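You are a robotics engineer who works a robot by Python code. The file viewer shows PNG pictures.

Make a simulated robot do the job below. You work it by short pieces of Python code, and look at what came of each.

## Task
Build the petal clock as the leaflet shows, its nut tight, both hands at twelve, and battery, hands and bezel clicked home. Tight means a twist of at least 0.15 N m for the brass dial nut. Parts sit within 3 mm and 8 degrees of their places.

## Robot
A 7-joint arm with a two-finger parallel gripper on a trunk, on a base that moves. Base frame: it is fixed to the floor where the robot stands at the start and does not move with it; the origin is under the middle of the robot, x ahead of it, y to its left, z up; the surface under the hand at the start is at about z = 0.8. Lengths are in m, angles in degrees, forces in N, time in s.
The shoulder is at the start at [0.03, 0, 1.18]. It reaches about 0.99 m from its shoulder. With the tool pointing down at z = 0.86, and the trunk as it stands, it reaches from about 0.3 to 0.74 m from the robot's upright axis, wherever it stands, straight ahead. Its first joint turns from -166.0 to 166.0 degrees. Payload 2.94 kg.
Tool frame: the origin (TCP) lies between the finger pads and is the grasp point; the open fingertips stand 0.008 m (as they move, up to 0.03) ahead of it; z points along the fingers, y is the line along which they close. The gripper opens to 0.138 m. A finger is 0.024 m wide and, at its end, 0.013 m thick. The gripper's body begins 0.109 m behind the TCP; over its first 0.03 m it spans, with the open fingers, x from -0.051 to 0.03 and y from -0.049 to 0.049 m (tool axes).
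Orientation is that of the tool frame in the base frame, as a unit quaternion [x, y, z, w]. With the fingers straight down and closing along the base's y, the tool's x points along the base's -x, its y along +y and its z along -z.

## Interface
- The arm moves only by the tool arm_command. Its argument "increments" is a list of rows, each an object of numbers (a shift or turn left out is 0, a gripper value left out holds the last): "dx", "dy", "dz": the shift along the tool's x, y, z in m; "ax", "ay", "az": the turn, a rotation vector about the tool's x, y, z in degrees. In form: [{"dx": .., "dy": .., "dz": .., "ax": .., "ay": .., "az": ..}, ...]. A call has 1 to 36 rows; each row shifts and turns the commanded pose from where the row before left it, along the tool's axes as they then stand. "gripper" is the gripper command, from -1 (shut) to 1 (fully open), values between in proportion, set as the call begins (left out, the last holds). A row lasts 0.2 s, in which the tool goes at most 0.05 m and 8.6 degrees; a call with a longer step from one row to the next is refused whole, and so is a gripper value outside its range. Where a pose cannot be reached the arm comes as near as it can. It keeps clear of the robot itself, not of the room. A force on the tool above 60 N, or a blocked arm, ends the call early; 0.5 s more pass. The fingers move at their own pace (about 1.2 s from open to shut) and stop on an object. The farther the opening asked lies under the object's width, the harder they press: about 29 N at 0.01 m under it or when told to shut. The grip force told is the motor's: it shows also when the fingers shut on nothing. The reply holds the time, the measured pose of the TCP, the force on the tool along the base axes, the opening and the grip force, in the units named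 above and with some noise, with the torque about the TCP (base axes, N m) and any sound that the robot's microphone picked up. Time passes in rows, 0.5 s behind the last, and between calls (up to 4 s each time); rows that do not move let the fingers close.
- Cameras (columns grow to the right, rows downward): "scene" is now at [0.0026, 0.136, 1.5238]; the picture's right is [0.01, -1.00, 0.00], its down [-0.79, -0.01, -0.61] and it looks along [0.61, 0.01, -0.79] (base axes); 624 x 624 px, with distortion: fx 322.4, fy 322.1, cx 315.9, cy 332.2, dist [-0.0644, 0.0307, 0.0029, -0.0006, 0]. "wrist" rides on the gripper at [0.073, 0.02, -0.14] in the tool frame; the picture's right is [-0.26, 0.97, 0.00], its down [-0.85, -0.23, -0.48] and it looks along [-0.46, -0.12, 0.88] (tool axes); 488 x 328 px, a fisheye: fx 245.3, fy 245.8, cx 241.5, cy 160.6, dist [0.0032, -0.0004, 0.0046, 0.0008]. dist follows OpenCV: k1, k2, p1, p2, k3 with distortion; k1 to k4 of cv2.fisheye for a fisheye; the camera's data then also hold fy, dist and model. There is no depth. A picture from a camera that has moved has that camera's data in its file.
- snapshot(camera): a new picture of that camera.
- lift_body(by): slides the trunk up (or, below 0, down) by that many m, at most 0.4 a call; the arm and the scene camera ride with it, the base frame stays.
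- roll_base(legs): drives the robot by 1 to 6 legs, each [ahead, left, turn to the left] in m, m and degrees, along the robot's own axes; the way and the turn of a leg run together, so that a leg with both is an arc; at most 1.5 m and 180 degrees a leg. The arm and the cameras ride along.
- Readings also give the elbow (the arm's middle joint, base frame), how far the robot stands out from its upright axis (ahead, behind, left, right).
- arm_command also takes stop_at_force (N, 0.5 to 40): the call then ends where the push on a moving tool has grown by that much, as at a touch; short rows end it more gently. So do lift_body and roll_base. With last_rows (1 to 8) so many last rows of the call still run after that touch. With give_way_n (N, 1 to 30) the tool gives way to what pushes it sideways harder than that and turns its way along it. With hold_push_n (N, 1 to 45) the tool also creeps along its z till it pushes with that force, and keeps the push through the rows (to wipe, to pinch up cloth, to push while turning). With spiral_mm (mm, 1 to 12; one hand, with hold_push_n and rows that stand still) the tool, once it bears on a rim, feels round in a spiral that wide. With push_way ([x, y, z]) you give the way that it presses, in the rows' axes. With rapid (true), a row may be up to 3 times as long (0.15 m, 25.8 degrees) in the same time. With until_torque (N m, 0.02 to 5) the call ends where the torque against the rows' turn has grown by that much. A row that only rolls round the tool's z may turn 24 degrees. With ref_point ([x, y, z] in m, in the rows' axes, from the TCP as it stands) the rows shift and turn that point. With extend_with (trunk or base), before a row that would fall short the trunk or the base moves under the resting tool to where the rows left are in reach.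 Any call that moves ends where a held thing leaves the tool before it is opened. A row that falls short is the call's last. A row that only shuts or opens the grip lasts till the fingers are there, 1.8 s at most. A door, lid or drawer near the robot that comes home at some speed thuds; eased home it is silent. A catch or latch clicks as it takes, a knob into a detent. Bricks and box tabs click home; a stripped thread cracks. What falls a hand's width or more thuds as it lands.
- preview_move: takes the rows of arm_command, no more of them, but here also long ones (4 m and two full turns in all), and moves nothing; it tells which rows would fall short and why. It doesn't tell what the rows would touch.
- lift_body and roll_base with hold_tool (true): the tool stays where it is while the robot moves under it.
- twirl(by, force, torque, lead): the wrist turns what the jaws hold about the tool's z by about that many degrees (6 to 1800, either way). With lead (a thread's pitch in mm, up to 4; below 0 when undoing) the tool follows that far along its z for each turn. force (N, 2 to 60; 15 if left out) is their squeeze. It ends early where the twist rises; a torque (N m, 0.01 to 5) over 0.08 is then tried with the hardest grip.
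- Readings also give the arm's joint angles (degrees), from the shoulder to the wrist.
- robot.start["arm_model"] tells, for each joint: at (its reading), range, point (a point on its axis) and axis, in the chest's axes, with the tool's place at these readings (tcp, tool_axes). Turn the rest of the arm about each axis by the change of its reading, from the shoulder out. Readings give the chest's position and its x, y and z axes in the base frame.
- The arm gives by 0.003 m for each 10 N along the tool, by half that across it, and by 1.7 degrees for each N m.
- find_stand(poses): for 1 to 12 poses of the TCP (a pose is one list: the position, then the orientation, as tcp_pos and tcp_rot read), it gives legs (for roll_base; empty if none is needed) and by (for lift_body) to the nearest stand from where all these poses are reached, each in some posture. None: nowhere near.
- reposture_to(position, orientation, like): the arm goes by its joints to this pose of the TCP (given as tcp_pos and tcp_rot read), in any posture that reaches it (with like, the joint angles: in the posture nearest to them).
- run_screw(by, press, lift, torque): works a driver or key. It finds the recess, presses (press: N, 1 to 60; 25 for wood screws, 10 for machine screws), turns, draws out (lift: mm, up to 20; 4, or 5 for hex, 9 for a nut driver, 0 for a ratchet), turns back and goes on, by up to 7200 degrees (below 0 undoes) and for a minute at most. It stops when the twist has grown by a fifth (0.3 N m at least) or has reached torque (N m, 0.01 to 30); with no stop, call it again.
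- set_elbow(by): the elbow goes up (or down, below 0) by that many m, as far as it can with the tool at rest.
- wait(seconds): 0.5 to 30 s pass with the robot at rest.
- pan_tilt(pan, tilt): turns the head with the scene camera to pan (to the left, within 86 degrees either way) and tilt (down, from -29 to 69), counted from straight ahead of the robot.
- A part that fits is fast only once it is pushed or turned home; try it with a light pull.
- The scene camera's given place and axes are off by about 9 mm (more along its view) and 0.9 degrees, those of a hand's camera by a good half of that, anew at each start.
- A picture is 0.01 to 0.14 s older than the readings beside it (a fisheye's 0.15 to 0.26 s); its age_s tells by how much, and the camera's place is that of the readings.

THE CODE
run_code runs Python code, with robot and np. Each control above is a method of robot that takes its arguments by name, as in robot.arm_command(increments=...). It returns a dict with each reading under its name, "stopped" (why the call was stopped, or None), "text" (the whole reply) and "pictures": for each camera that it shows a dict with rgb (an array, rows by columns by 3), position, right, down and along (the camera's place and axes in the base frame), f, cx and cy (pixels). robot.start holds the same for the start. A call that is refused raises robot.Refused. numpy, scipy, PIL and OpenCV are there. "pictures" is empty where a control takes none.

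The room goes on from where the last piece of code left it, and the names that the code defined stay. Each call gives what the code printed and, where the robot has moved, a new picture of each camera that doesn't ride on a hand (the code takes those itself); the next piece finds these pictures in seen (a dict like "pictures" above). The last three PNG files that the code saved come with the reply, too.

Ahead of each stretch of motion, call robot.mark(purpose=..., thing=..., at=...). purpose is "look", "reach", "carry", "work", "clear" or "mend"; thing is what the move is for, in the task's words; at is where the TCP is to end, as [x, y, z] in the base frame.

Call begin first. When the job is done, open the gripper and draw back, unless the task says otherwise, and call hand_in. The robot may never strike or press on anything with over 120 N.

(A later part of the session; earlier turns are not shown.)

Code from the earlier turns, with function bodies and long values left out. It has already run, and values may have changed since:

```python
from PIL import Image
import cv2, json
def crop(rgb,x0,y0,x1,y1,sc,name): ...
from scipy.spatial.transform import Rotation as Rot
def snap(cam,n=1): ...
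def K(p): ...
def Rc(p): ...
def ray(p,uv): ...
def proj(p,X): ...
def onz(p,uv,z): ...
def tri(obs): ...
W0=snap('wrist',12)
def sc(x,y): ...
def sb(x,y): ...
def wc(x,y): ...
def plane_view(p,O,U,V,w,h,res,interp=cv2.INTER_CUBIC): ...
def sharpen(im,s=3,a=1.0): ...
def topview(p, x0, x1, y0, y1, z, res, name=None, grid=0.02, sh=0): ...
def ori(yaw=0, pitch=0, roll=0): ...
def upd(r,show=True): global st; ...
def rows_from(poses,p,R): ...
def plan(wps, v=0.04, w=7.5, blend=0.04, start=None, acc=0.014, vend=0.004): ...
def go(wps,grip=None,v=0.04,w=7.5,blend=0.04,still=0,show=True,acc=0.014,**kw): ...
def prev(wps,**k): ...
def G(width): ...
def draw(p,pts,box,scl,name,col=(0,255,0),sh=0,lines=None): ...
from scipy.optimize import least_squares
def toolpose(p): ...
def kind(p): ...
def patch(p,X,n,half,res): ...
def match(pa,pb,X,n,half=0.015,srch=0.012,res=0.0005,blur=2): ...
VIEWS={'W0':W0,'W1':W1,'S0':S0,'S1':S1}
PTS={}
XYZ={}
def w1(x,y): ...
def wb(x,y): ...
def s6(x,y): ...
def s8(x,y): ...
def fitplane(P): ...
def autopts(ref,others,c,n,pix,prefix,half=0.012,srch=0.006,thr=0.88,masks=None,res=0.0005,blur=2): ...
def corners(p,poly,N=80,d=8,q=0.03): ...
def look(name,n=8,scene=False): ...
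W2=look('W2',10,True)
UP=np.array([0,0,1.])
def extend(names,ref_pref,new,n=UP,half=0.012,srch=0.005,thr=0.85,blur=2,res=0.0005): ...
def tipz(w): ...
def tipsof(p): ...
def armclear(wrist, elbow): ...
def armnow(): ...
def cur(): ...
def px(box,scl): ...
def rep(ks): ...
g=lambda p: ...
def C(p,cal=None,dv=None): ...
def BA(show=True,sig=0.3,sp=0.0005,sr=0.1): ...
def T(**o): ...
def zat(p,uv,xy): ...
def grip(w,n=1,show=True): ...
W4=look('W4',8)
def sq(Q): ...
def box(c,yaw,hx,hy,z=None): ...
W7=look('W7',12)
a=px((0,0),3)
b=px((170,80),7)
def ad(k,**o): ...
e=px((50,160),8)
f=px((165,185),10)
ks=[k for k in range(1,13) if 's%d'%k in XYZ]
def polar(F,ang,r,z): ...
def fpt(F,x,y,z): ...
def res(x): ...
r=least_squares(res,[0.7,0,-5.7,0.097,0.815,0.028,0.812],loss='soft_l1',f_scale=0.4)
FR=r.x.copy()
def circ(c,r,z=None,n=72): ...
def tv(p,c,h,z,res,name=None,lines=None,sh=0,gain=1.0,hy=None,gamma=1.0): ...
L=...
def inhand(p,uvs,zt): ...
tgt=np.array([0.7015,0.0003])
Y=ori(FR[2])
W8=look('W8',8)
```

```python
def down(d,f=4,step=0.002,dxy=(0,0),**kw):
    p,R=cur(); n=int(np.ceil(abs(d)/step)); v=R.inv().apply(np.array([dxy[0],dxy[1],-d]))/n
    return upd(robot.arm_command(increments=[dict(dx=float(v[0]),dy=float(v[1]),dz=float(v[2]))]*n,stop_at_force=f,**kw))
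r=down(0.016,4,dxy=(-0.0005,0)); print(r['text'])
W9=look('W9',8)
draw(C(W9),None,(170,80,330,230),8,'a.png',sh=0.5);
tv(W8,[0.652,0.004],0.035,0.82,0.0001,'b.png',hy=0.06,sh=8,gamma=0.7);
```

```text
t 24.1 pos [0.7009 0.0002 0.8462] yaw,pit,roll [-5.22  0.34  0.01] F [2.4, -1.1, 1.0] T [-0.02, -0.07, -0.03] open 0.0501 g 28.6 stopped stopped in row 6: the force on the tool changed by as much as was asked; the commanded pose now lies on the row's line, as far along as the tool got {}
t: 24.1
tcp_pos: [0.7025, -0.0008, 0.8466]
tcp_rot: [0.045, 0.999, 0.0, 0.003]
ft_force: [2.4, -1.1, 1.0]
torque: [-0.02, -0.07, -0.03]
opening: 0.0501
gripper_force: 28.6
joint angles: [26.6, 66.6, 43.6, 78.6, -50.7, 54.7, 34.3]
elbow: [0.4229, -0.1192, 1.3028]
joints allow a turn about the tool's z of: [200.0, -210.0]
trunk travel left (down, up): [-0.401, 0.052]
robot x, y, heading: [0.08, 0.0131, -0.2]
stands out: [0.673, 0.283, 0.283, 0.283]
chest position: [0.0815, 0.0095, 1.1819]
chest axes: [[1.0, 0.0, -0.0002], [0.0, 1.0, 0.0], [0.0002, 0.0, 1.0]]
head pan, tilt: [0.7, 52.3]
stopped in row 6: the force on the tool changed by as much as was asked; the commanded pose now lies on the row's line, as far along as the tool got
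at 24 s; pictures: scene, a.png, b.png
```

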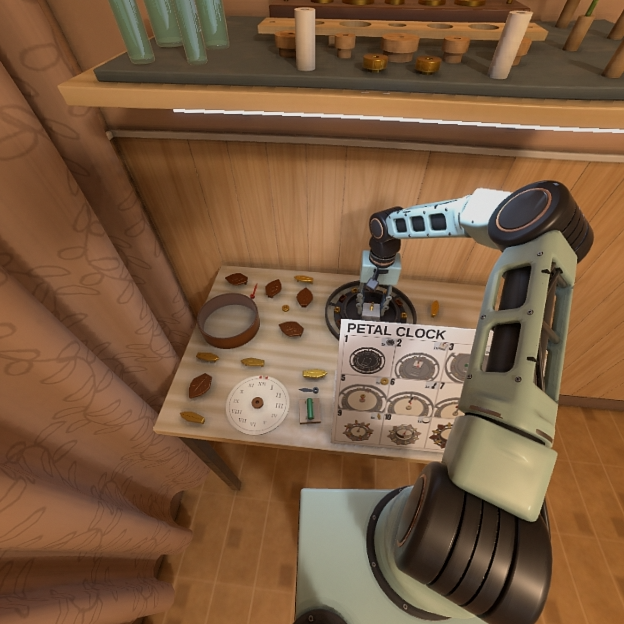

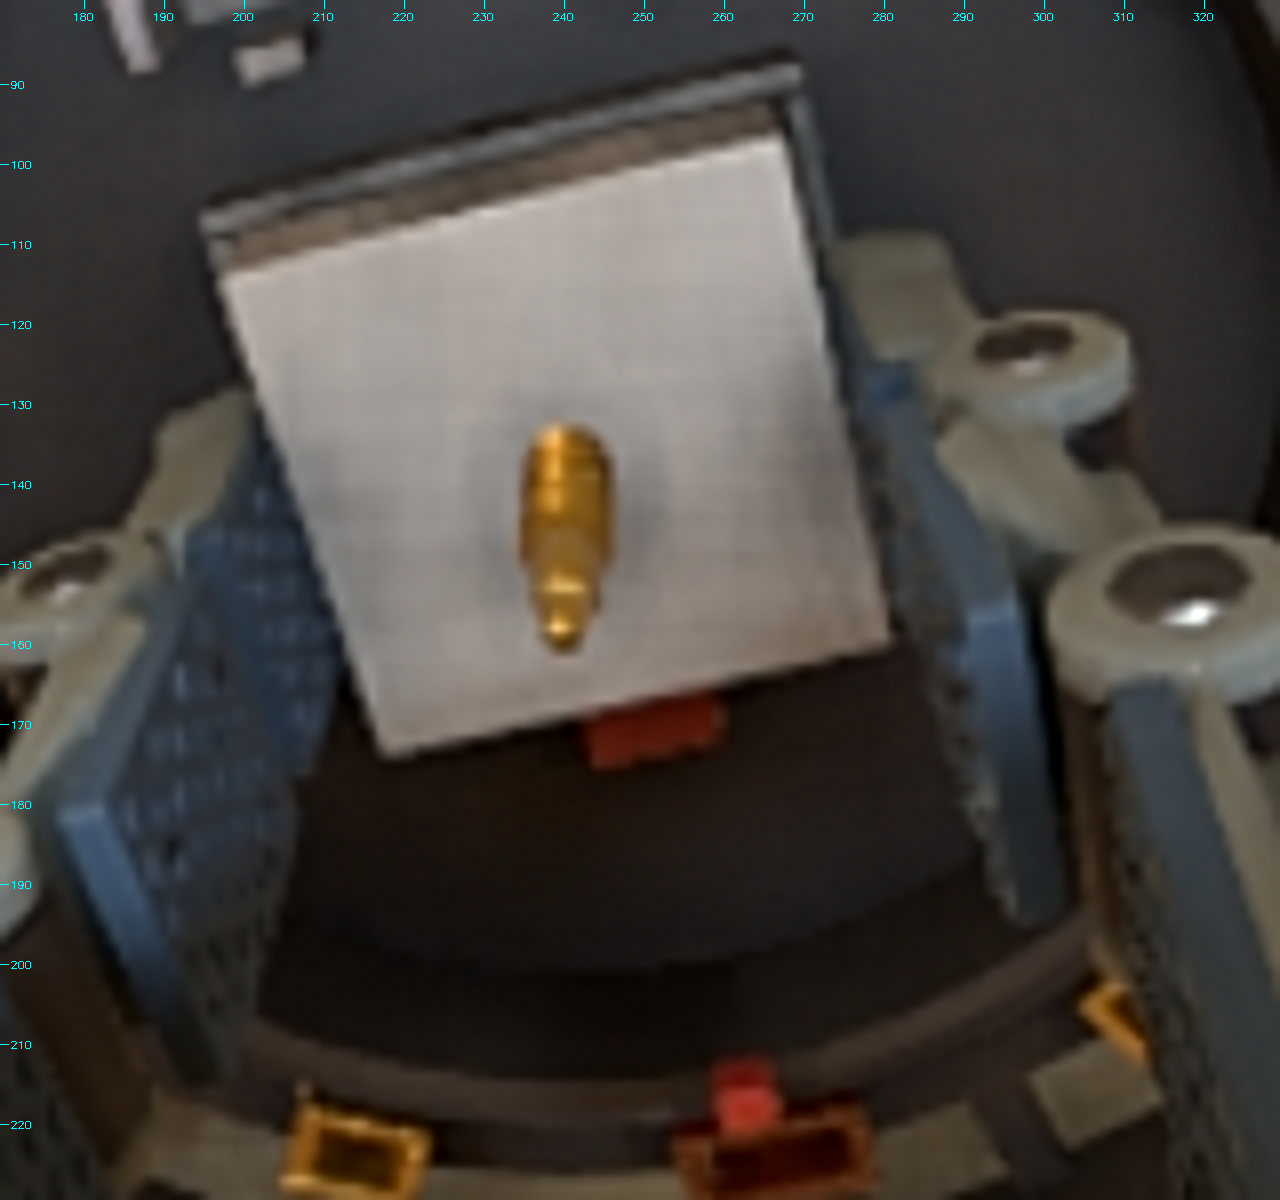

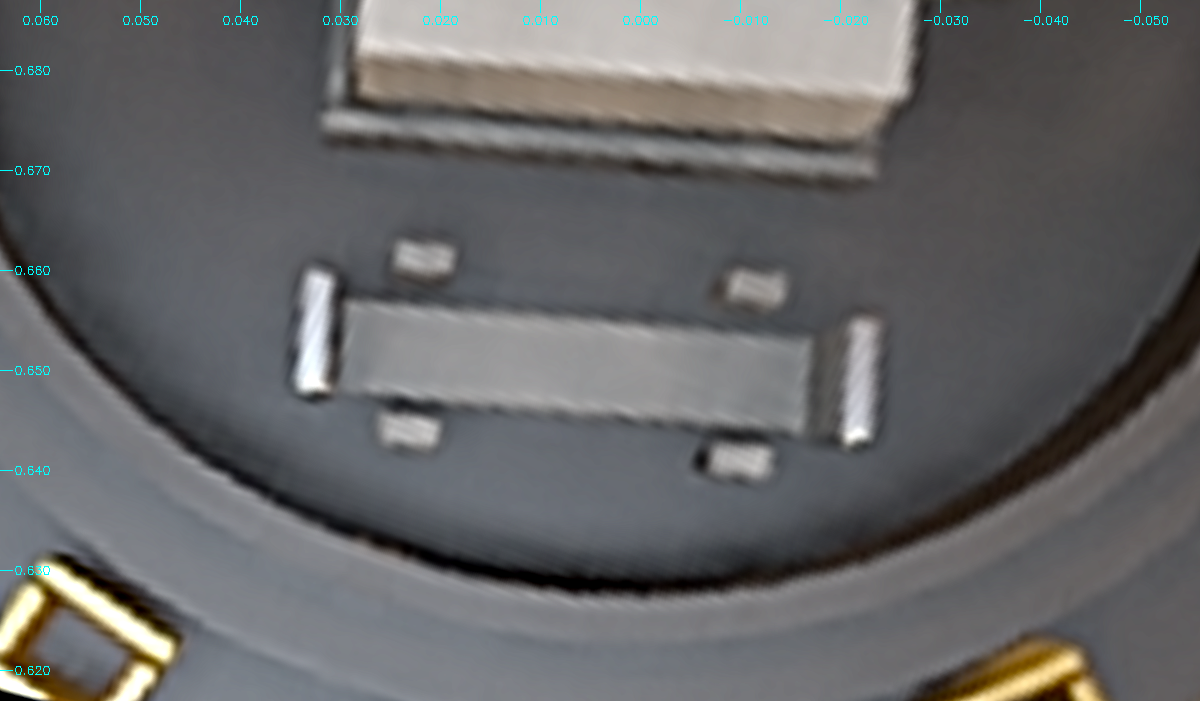

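```python
r=down(0.006,7,step=0.001,dxy=(0.0008,0)); print(r['text'])
W9=look('W9',8)
draw(C(W9),None,(170,80,330,230),8,'a.png',sh=0.5);
```

```text
t 25.7 pos [0.7009 0.0003 0.8462] yaw,pit,roll [-5.21  0.35  0.01] F [3.1, 0.8, 0.4] T [0.0, -0.09, -0.09] open 0.0501 g 29.1 stopped stopped in row 5: the force on the tool changed by as much as was asked; the commanded pose now lies on the row's line, as far along as the tool got {}
t: 25.7
tcp_pos: [0.7025, -0.0008, 0.8466]
tcp_rot: [0.045, 0.999, -0.001, 0.003]
ft_force: [3.1, 0.8, 0.4]
torque: [0.0, -0.09, -0.09]
opening: 0.0501
gripper_force: 29.1
joint angles: [26.6, 66.5, 43.4, 78.6, -50.6, 54.6, 34.2]
elbow: [0.4225, -0.1194, 1.3019]
joints allow a turn about the tool's z of: [200.0, -210.0]
trunk travel left (down, up): [-0.402, 0.052]
robot x, y, heading: [0.08, 0.0131, -0.2]
stands out: [0.673, 0.283, 0.283, 0.283]
chest position: [0.0815, 0.0095, 1.1818]
chest axes: [[1.0, 0.0, -0.0002], [0.0, 1.0, 0.0], [0.0002, 0.0, 1.0]]
head pan, tilt: [0.7, 52.3]
stopped in row 5: the force on the tool changed by as much as was asked; the commanded pose now lies on the row's line, as far along as the tool got
at 26 s; pictures: scene, a.png
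```

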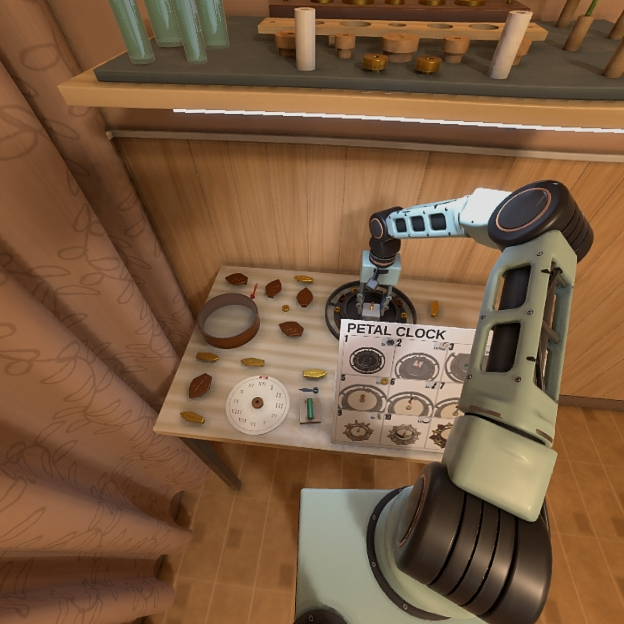

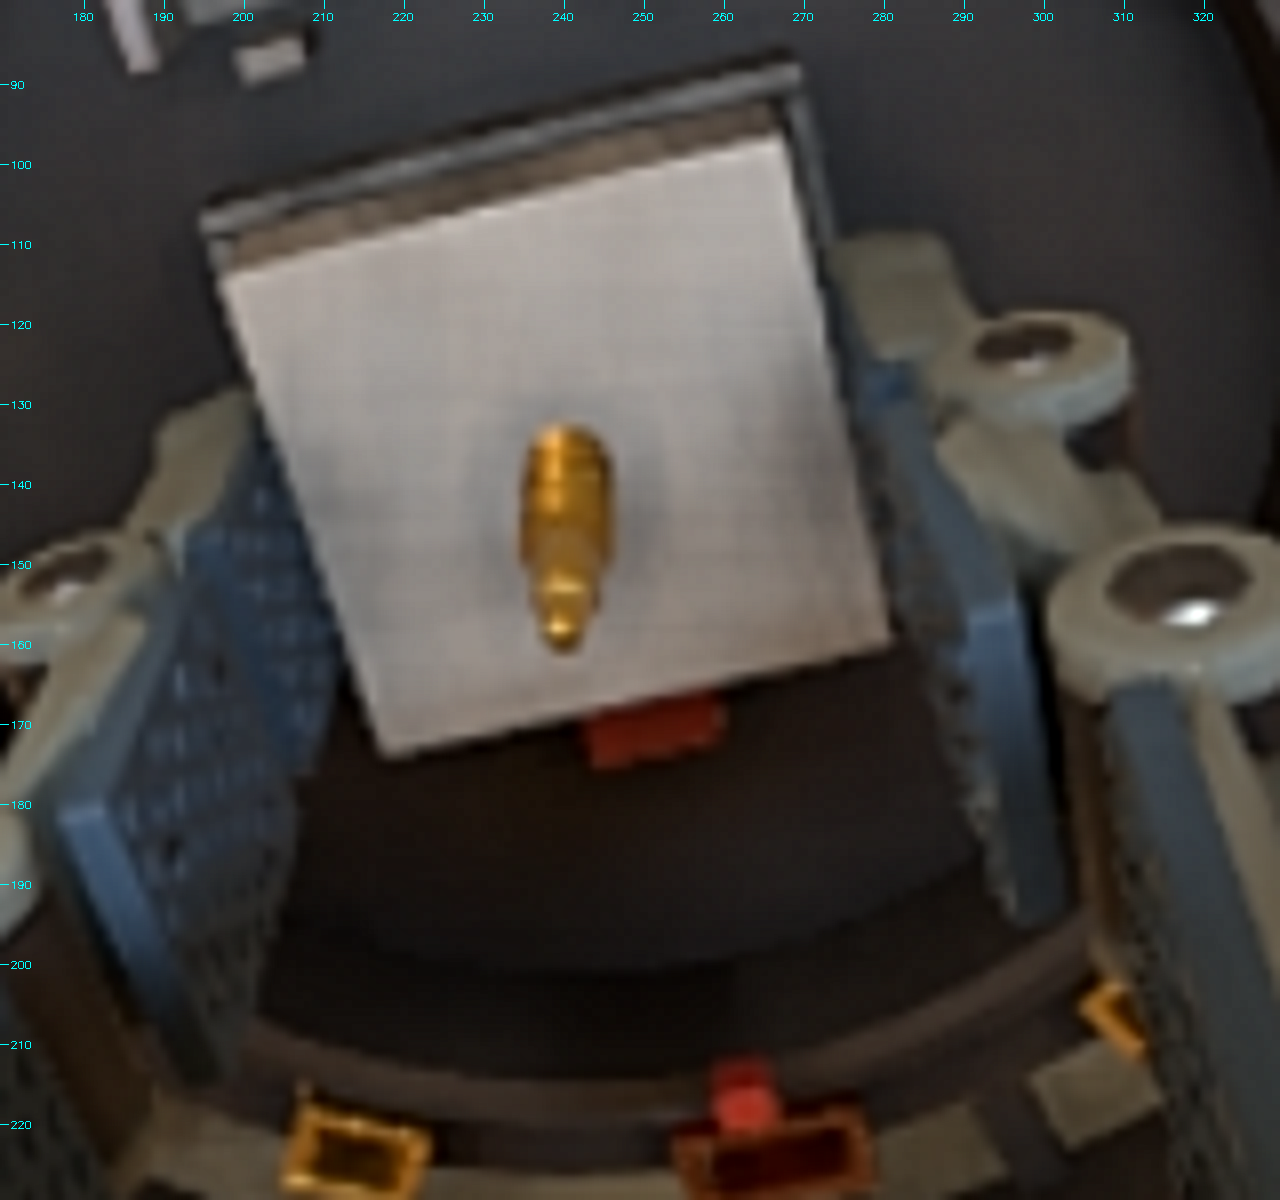

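```python
robot.mark(purpose='clear',thing='clock movement',at=[0.70,0.0,0.90])
grip(0.064,2)
W10=look('W10',10)
draw(C(W10),None,(170,80,330,230),8,'a.png',sh=0.5);
tv(W10,[0.70,0.0],0.10,0.825,0.00016,'b.png',sh=5,gamma=0.7,lines=[circ(FR,0.073,0.825),circ(FR,0.073,0.808)]);
```

```text
t 26.4 pos [0.7001 0.0017 0.8463] yaw,pit,roll [-5.1  -0.19 -0.  ] F [0.2, 0.8, 0.2] T [0.01, 0.0, 0.02] open 0.0637 g 0.1 stopped None {}
at 26 s; pictures: scene, a.png, b.png
```

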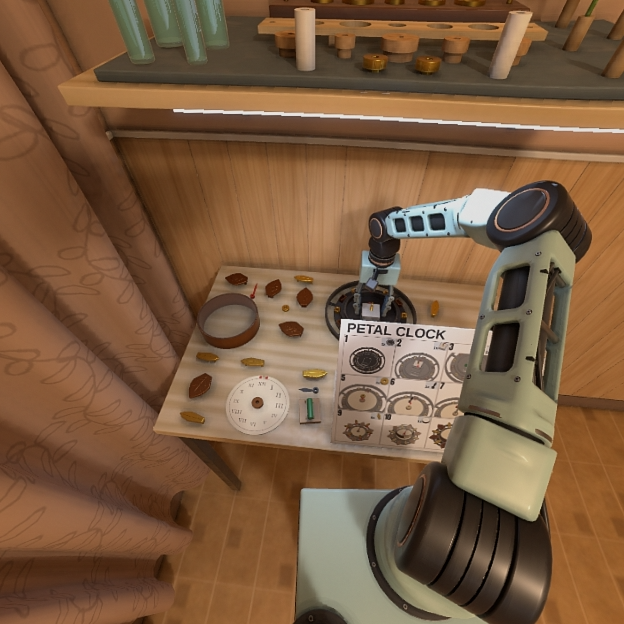

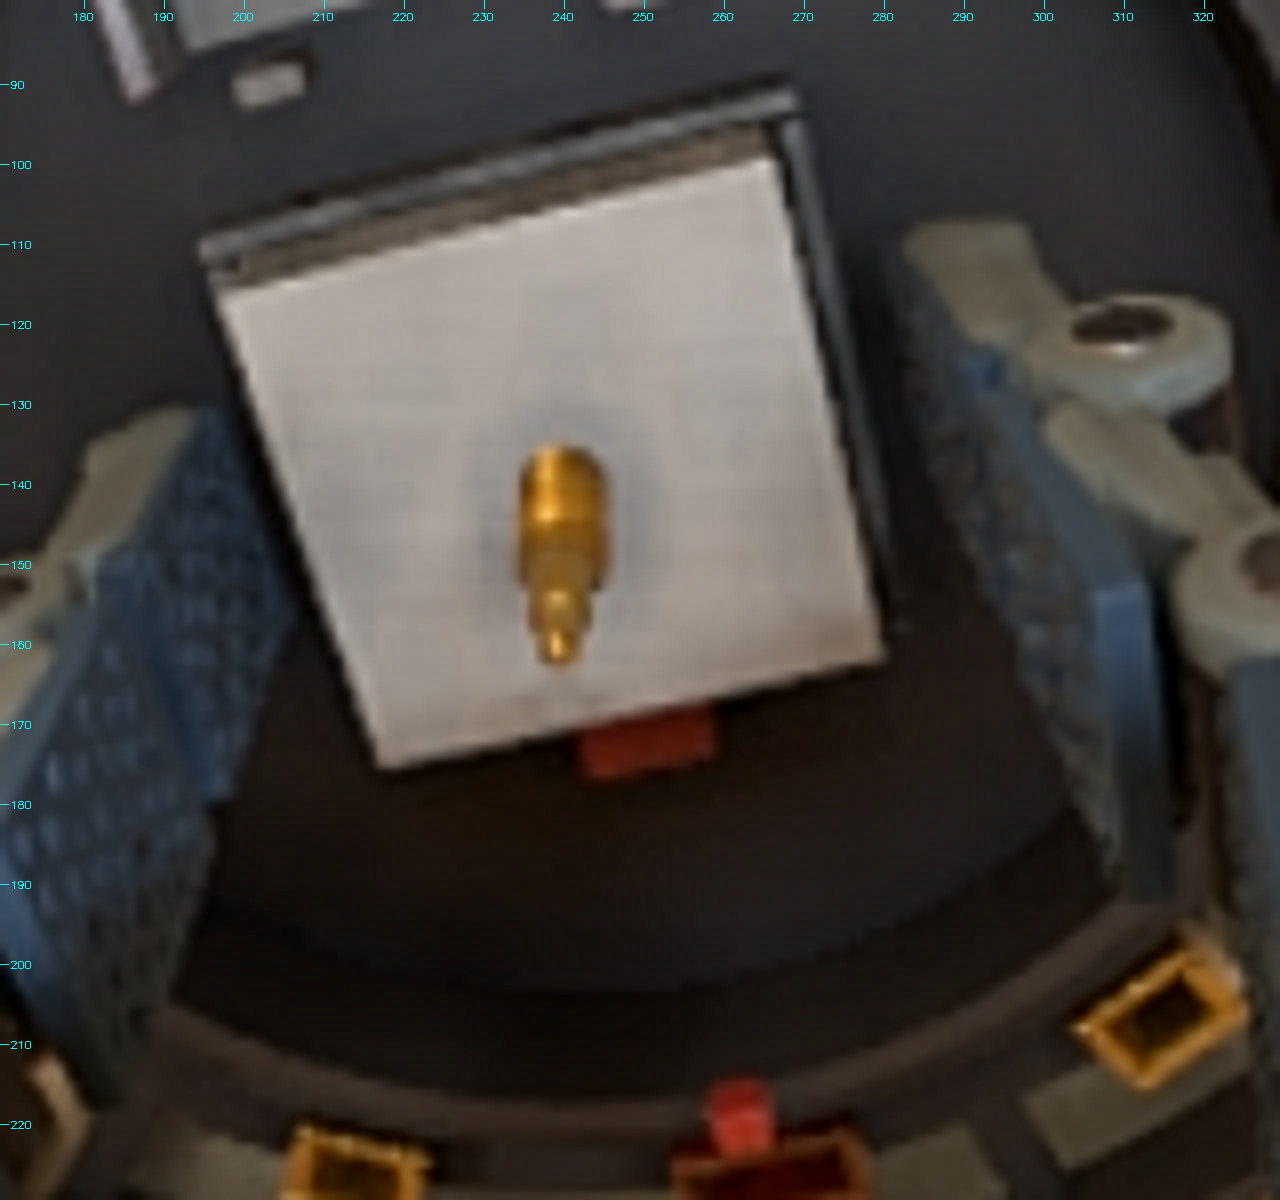

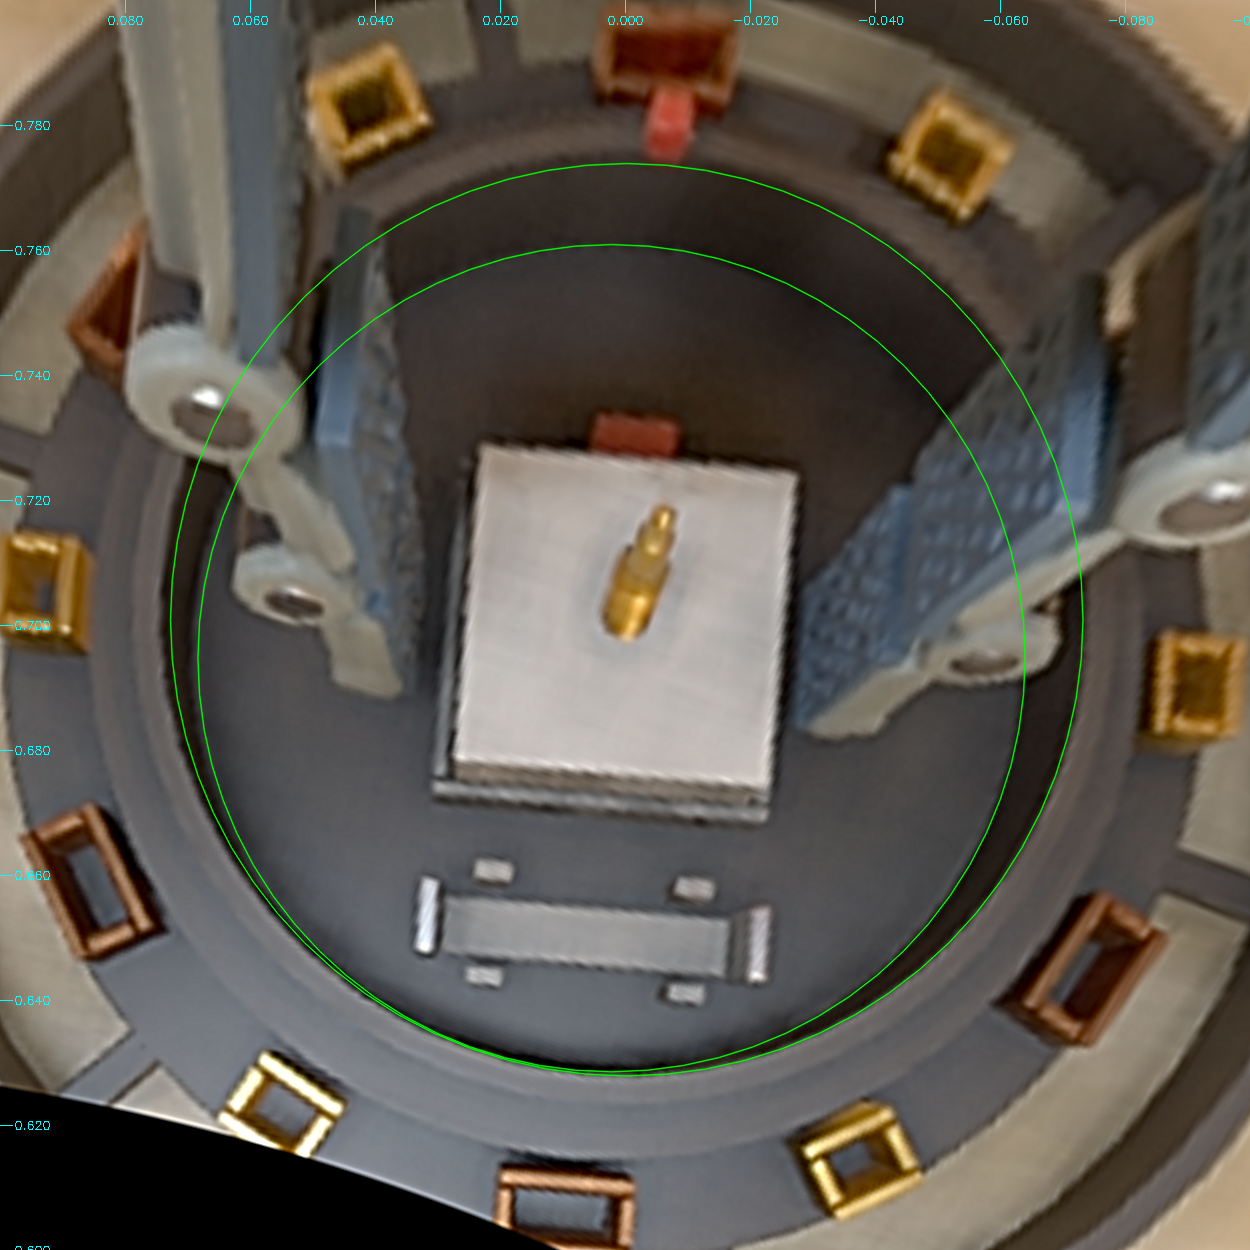

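```python
def tvp(p,c,h,z,res,hy=None):
    hy=hy or h
    return lambda x,y: proj(C(p),[c[0]+h-y*res,c[1]+hy-x*res,z])[0]
t=tvp(W10,[0.70,0.0],0.10,0.825,0.00016)
ad('s5',W10=t(860,1160)); ad('s7',W10=t(283,1106)); ad('s8',W10=t(89,881)); ad('s4',W10=t(1091,970)); ad('s3',W10=t(1196,685)); ad('s1',W10=t(952,155)); ad('s11',W10=t(367,105)); ad('s9',W10=t(38,585))
ad('pk_nr',W10=t(762,811)); ad('key',W10=t(671,107))
e=px((50,160),8); f=px((165,185),10); a=px((0,0),3)
ad('cuR',W10=t(760,943),W3=e(387,559),W0=f(473,176),W5=a(366,635))
ad('cuL',W10=t(428,915),W3=e(604,535),W0=f(720,137))
ad('poFR',W10=t(693,888),W3=e(456,572),W5=a(399,644))
ad('poFL',W10=t(493,869),W3=e(589,558),W0=f(679,170))
ad('poNR',W10=t(686,993),W3=e(409,504),W5=a(377,611))
ad('poNL',W10=t(485,975),W3=e(549,486))
BA(sig=0.3)
rep([k for k in PTS if k[0]=='s' or k[:2] in('pk','cu','po')]+['key'])
r=least_squares(res,FR,loss='soft_l1',f_scale=0.4); print(r.x,np.sqrt((r.fun**2).mean())); FR=r.x.copy()
b=px((170,80),8)
for z in (0.822,0.824,0.826): sq(onz(C(W10),[b(215,293),b(773,157),b(886,658),b(379,771)],z))
draw(C(W4),None,(55,225,135,290),16,'a.png',sh=0.6);
draw(C(W4),None,(30,0,160,80),10,'b.png',sh=0.6);
draw(C(W2),None,(150,0,220,75),14,'c.png',sh=0.6);
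```

```text
wrist [-0.25  6.57 -0.15  0.03  0.13 -0.87] sd [0.51 0.55 0.97 0.15 0.11 0.12]
scene [-4.82 -7.19 -6.84 -0.87 -0.07 -0.29] sd [1.48 1.69 1.45 0.13 0.11 0.14]
W0 132 rms 0.13 max 1.05 [-0.35  0.14  0.03  0.02 -0.07  0.04]
W1 90 rms 0.08 max 0.59 [ 0.31  0.01 -0.1   0.    0.11  0.  ]
S0 112 rms 0.07 max 0.43 [ 0.09 -0.03  0.11  0.01  0.   -0.01]
SW2 94 rms 0.09 max 0.41 [-0.08  0.08 -0.02 -0.01 -0.01  0.01]
W2 22 rms 0.16 max 0.56 [-0.48 -0.26  1.1  -0.09  0.   -0.  ]
W3 24 rms 0.2 max 0.64 [ 0.49 -0.18 -0.    0.07 -0.16  0.  ]
S1 12 rms 0.13 max 0.42 [ 0.01 -0.01 -0.04 -0.01  0.02  0.01]
W4 7 rms 0.34 max 0.9 [ 0.75  0.53 -0.3  -0.04 -0.04 -0.02]
W7 12 rms 0.28 max 1.03 [-0.04  0.21  0.69  0.08  0.01 -0.02]
W5 13 rms 0.35 max 1.16 [-0.08 -0.39 -0.97 -0.02  0.09  0.07]
W10 16 rms 0.13 max 0.31 [-0.37 -0.04 -0.13 -0.03  0.08 -0.03]
[-0. -0.] [-0.4 -0.1] [-0.  -0.3] [0.5 0. ] [-0.2  0.3] [-0.3 -0.1] [0.1 1. ] [0.5 0.2] 
s5 [ 0.6126 -0.0415  0.8152] {'W7': [-0.0, -0.1], 'W5': [0.4, -0.2], 'W3': [0.1, 0.0], 'W4': [-0.4, 0.2], 'W10': [-0.1, 0.1]}
s7 [0.6215 0.0566 0.8132] {'W7': [-0.3, 0.1], 'W4': [0.6, 0.1], 'W10': [0.0, -0.2]}
s8 [0.6598 0.0888 0.8151] {'W7': [1.0, 0.2], 'W5': [-0.0, -0.1], 'W10': [-0.3, -0.1]}
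s9 [0.7096 0.0973 0.8159] {'W7': [0.2, -0.1], 'W5': [-0.4, -0.0], 'W3': [0.2, 0.1], 'W0': [0.0, -0.1], 'W10': [-0.1, 0.0]}
s10 [0.757  0.0808 0.8158] {'W5': [-0.2, -0.1], 'W3': [0.1, 0.0], 'W0': [0.2, 0.2]}
s11 [0.7893 0.0419 0.8175] {'W7': [-0.3, -0.1], 'W0': [0.0, 0.1], 'W10': [0.2, 0.0]}
s1 [ 0.7813 -0.0562  0.8169] {'W7': [-0.2, -0.0], 'W0': [0.2, 0.3], 'W10': [0.1, -0.1]}
s2 [ 0.7388 -0.0866  0.8196] {'W7': [-0.0, 0.0], 'W0': [0.0, -0.0]}
s3 [ 0.6924 -0.0979  0.8161] {'W5': [1.2, 0.5], 'W3': [0.6, 0.1], 'W0': [-0.3, -0.1], 'W10': [-0.3, -0.2]}
s4 [ 0.6447 -0.0807  0.8152] {'W5': [0.1, 0.7], 'W3': [0.1, -0.2], 'W0': [0.2, -1.0], 'W10': [-0.2, 0.0]}
s6 [0.6055 0.0047 0.8123] {'W5': [-0.1, -0.1], 'W3': [0.2, 0.0], 'W4': [-0.1, 0.0]}
pk_fr [ 0.7379 -0.0344  0.8   ] {'W7': [-0.0, -0.0], 'W0': [0.0, 0.0]}
pk_fl [0.7307 0.0254 0.8141] {'W7': [-0.0, -0.0], 'W0': [0.0, 0.1], 'W5': [-0.0, -0.0]}
pk_nr [ 0.6719 -0.025   0.8146] {'W3': [-0.4, -0.1], 'W0': [0.0, 0.2], 'W5': [0.1, -0.2], 'W10': [0.1, 0.1]}
cuR [ 0.6489 -0.0226  0.8212] {'W10': [0.3, 0.0], 'W3': [-0.1, -0.2], 'W0': [-0.4, -0.3], 'W5': [-0.1, 0.3]}
cuL [0.6535 0.0316 0.8208] {'W10': [0.1, 0.0], 'W3': [-0.2, -0.6], 'W0': [-0.3, 0.4]}
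poFR [ 0.6584 -0.0126  0.8174] {'W10': [0.1, 0.1], 'W3': [0.1, 0.1], 'W5': [-0.4, -0.2]}
poFL [0.6615 0.0207 0.8174] {'W10': [-0.0, -0.0], 'W3': [0.1, 0.1], 'W0': [-0.0, -0.0]}
poNR [ 0.6408 -0.0115  0.8176] {'W10': [-0.1, -0.0], 'W3': [-0.2, 0.1], 'W5': [0.7, -0.0]}
poNL [0.644  0.0221 0.8166] {'W10': [0.1, 0.1], 'W3': [-0.6, -0.2]}
key [ 0.7837 -0.0081  0.8231] {'W7': [0.1, 0.1], 'W0': [0.5, -0.0], 'W10': [-0.2, -0.0]}
[ 0.7015 -0.0001 -4.9984  0.0983  0.8153  0.0274  0.8141] 0.43306566454609935
[ 0.7018 -0.0006  0.822 ] 0.051550192836003324 0.05157822747834917 -5.127687716707426
[ 0.701  -0.0003  0.824 ] 0.050935090592572445 0.05096279072266029 -5.12768771670742
[0.7002 0.0001 0.826 ] 0.05031998834914135 0.05034735396697141 -5.127687716707426
at 26 s; pictures: a.png, b.png, c.png
```

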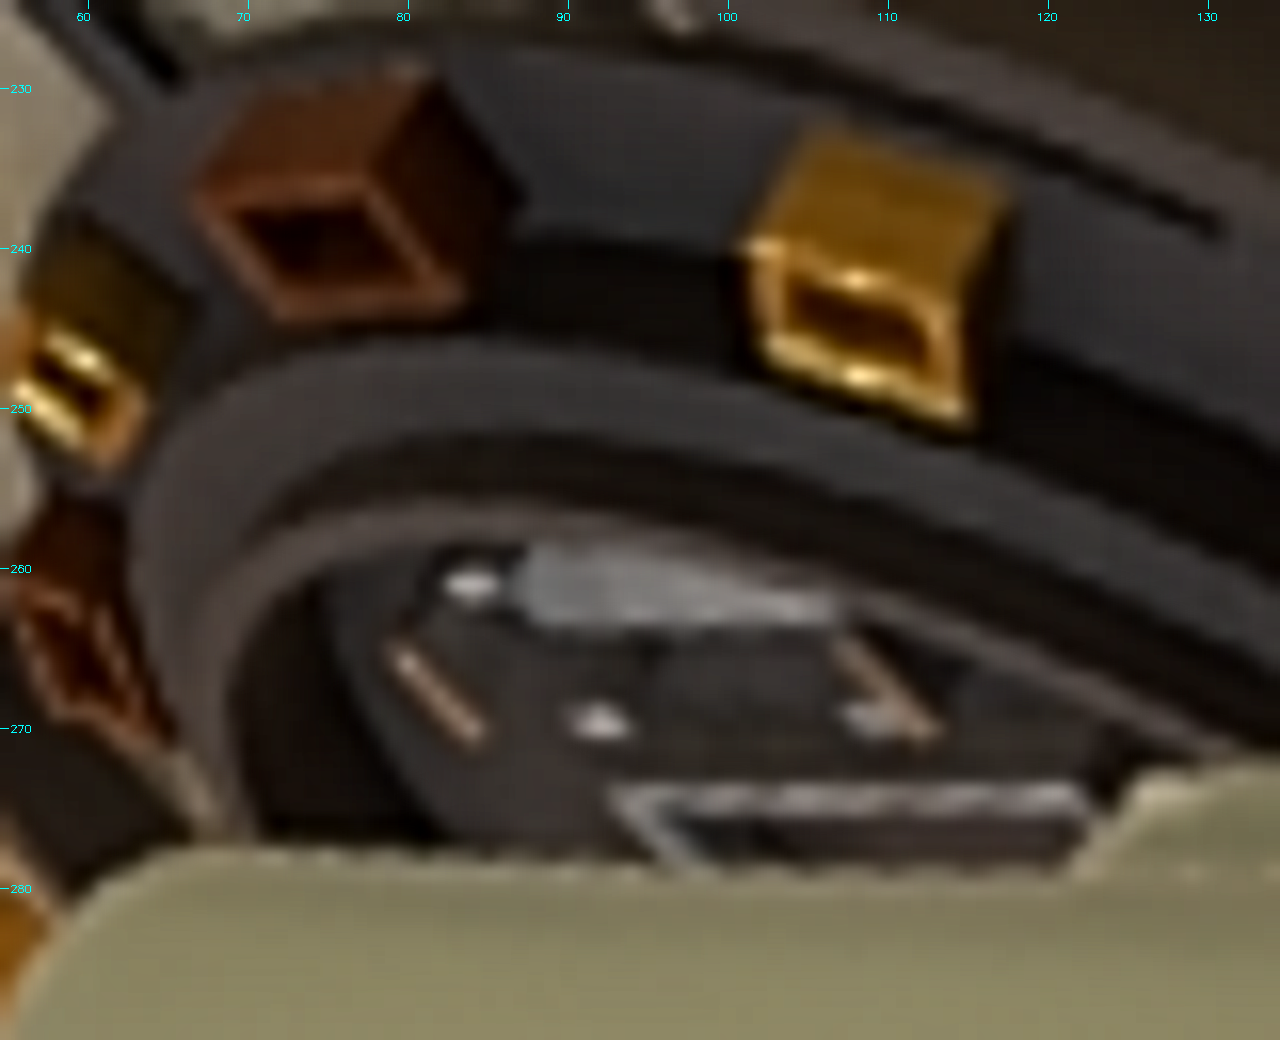

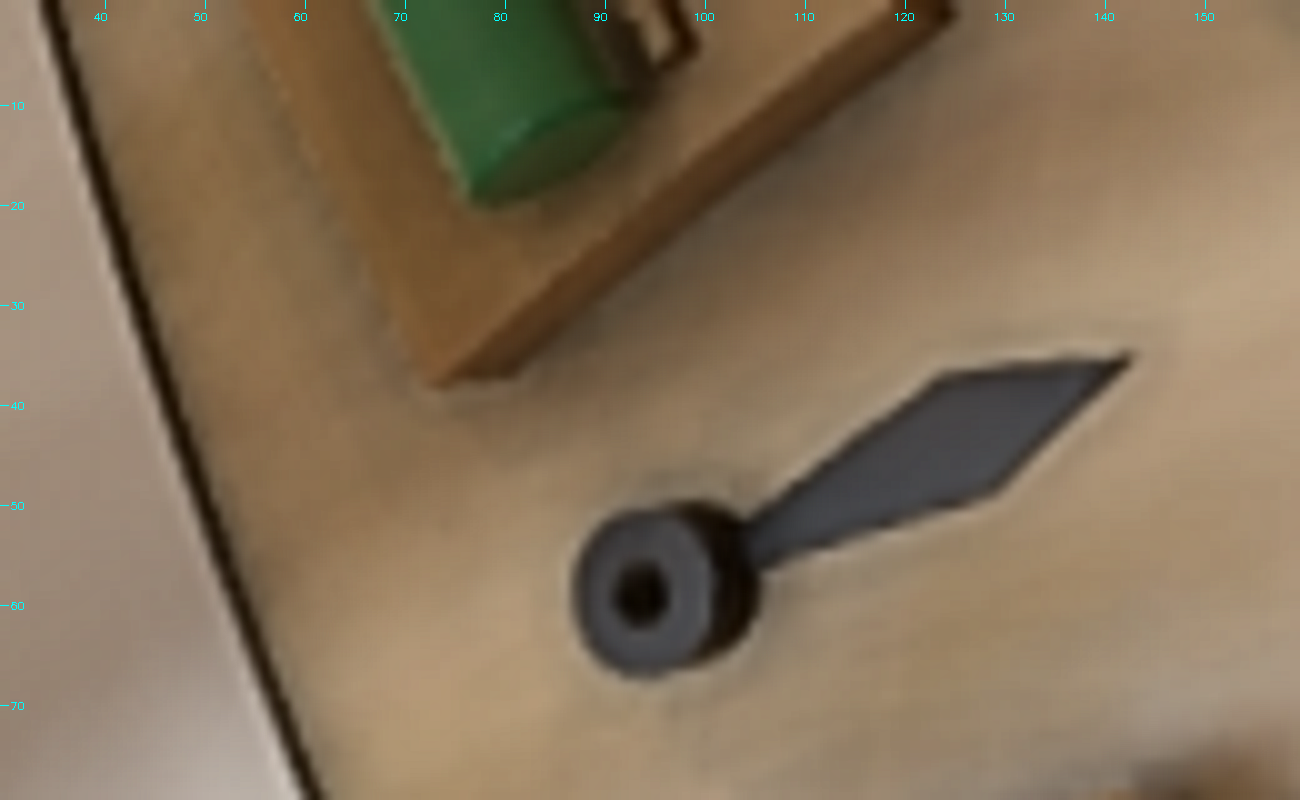

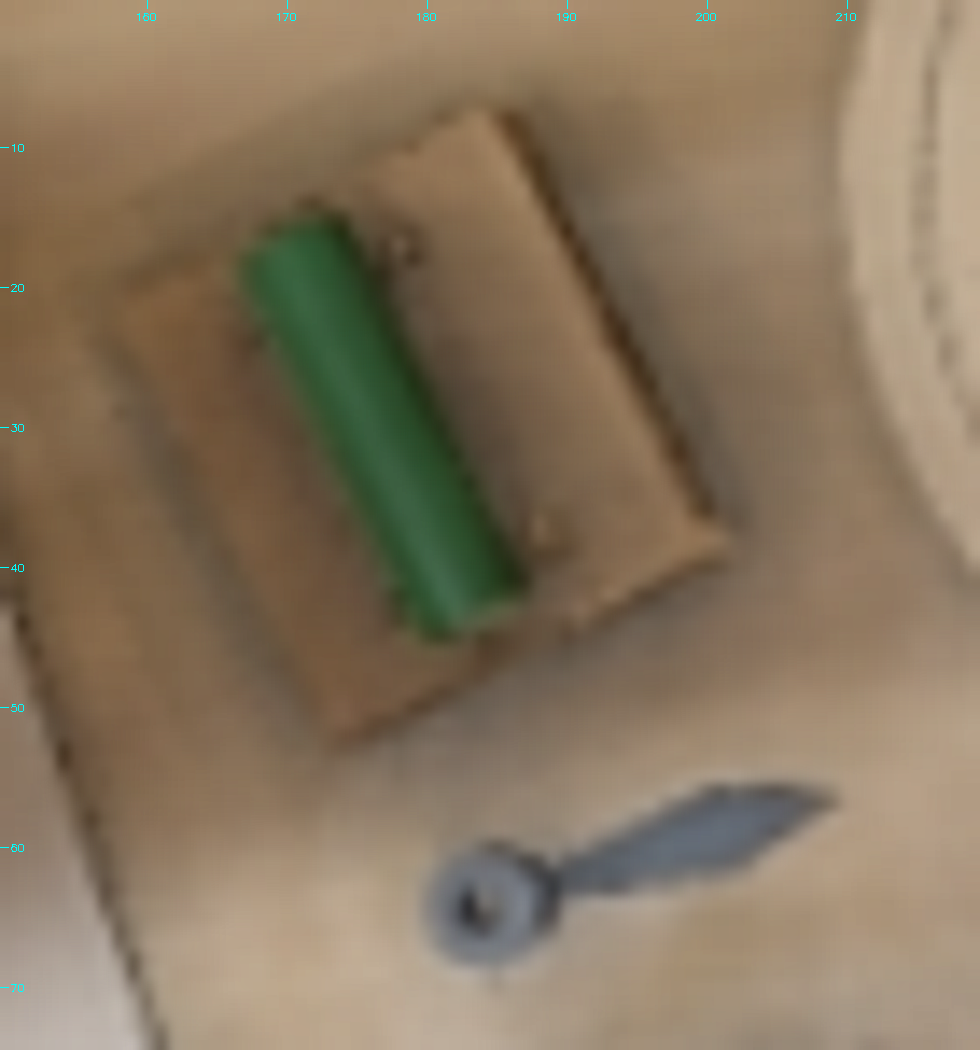

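```python
LC,LN=fitplane([XYZ[k] for k in XYZ if k[0]=='L'])
def onplane(p,uv,c,n):
    d=ray(p,uv); return p['position']+d*(((c-p['position'])@n)/(d@n))[:,None]
a=px((0,0),3)
print(LC,LN); print(onplane(C(W2),[a(213,467),a(415,28)],LC,LN),onplane(C(W0),[wb(1315,896),wb(1190,72)],LC,LN))
def cyl(c,ax,r,h):
    ax=np.array(ax,float); u=np.cross(ax,UP); u/=np.linalg.norm(u); v=np.cross(ax,u); t=np.linspace(0,2*np.pi,33)[:,None]
    return [np.array(c)+s*h*ax+r*(np.cos(t)*u+np.sin(t)*v) for s in(-1,1)]
def blob(p,c,rad,score,thr=0.5):
    uv=proj(C(p),c)[0]; x0,y0=int(max(uv[0]-rad,0)),int(max(uv[1]-rad,0)); im=p['rgbf'][y0:int(uv[1]+rad),x0:int(uv[0]+rad)]
    s=score(im); s=np.clip(s/np.percentile(s[s>0.5*s.max()],50),0,1); s[s<0.15]=0
    yy,xx=np.mgrid[:s.shape[0],:s.shape[1]]; return np.array([(xx*s).sum()/s.sum()+x0,(yy*s).sum()/s.sum()+y0])
green=lambda im:np.clip((im[...,1]-im[...,0])/(im.sum(2)+20)+0.03,0,0.12)
ob={v:blob(VIEWS[v],[0.401,0.168,0.815],24,green) for v in ['W0','W2','S1','SW2']}; BAT=T(**ob)
ims=[tv(VIEWS[v],BAT,0.04,BAT[2],0.00015,lines=cyl(BAT,[np.cos(.055),np.sin(.055),0],0.007,0.025)) for v in ['W0','W2','SW2']]
Image.fromarray(np.hstack(ims)).save('a.png')
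```

```text
[ 0.3793 -0.0442  0.9237] [-0.8639  0.0631  0.4998]
[[0.4723 0.1121 1.0646]
 [0.3415 0.1295 0.8363]] [[0.4714 0.1097 1.0633]
 [0.3224 0.1211 0.8045]]
[0.3972 0.169  0.8177] [[0.1, -0.0], [0.1, -0.0], [0.1, 0.0], [0.0, -0.1]]
at 26 s; pictures: a.png
```

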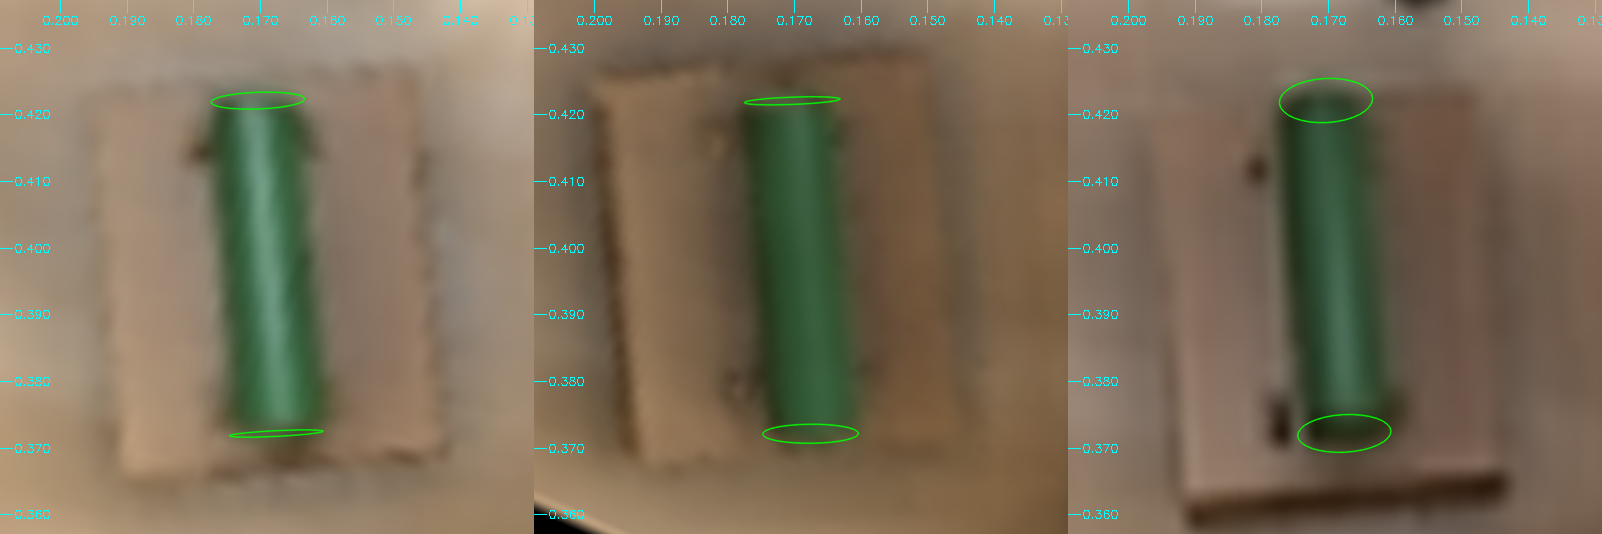

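```python
p,R=cur()
go([([p[0]-0.003,p[1]+0.004,0.905],None)])
OB=ori(3.2,0,-6); zb=OB.apply([0,0,1]); PB=BAT-0.027*zb
robot.mark(purpose='reach',thing='battery',at=PB.tolist())
go([([0.59,0.20,0.92],ori(0,0,-4)),([0.44,0.20,0.91],OB),(PB-0.04*zb,OB)],grip=G(0.028),blend=0.06,still=2); armnow()
W11=look('W11',10)
draw(C(W11),tipsof(W11),(0,0,488,328),3,'a.png');
draw(C(W11),tipsof(W11),(190,70,300,170),11,'b.png',lines=cyl(BAT,[np.cos(.055),np.sin(.055),0],0.00725,0.025));
```

```text
t 27.7 pos [0.6984 0.0064 0.9053] yaw,pit,roll [-5.17 -0.07  0.  ] F [-0.3, -0.3, 0.7] T [0.0, -0.01, 0.01] open 0.0637 g 0.0 stopped None {}
t 31.1 pos [0.3952 0.1729 0.8834] yaw,pit,roll [ 3.13  0.13 -6.02] F [0.0, 0.6, 0.3] T [0.0, 0.03, -0.01] open 0.0276 g 0.1 stopped None {}
elbow [0.3535 0.0161 1.4498] swivel 24.8 clear shelf,leaflet (np.float64(0.142), np.float64(0.145)) q [4.6, 38.2, 43.4, 133.5, -59.7, 35.8, 84.7]
at 31 s; pictures: scene, a.png, b.png
```

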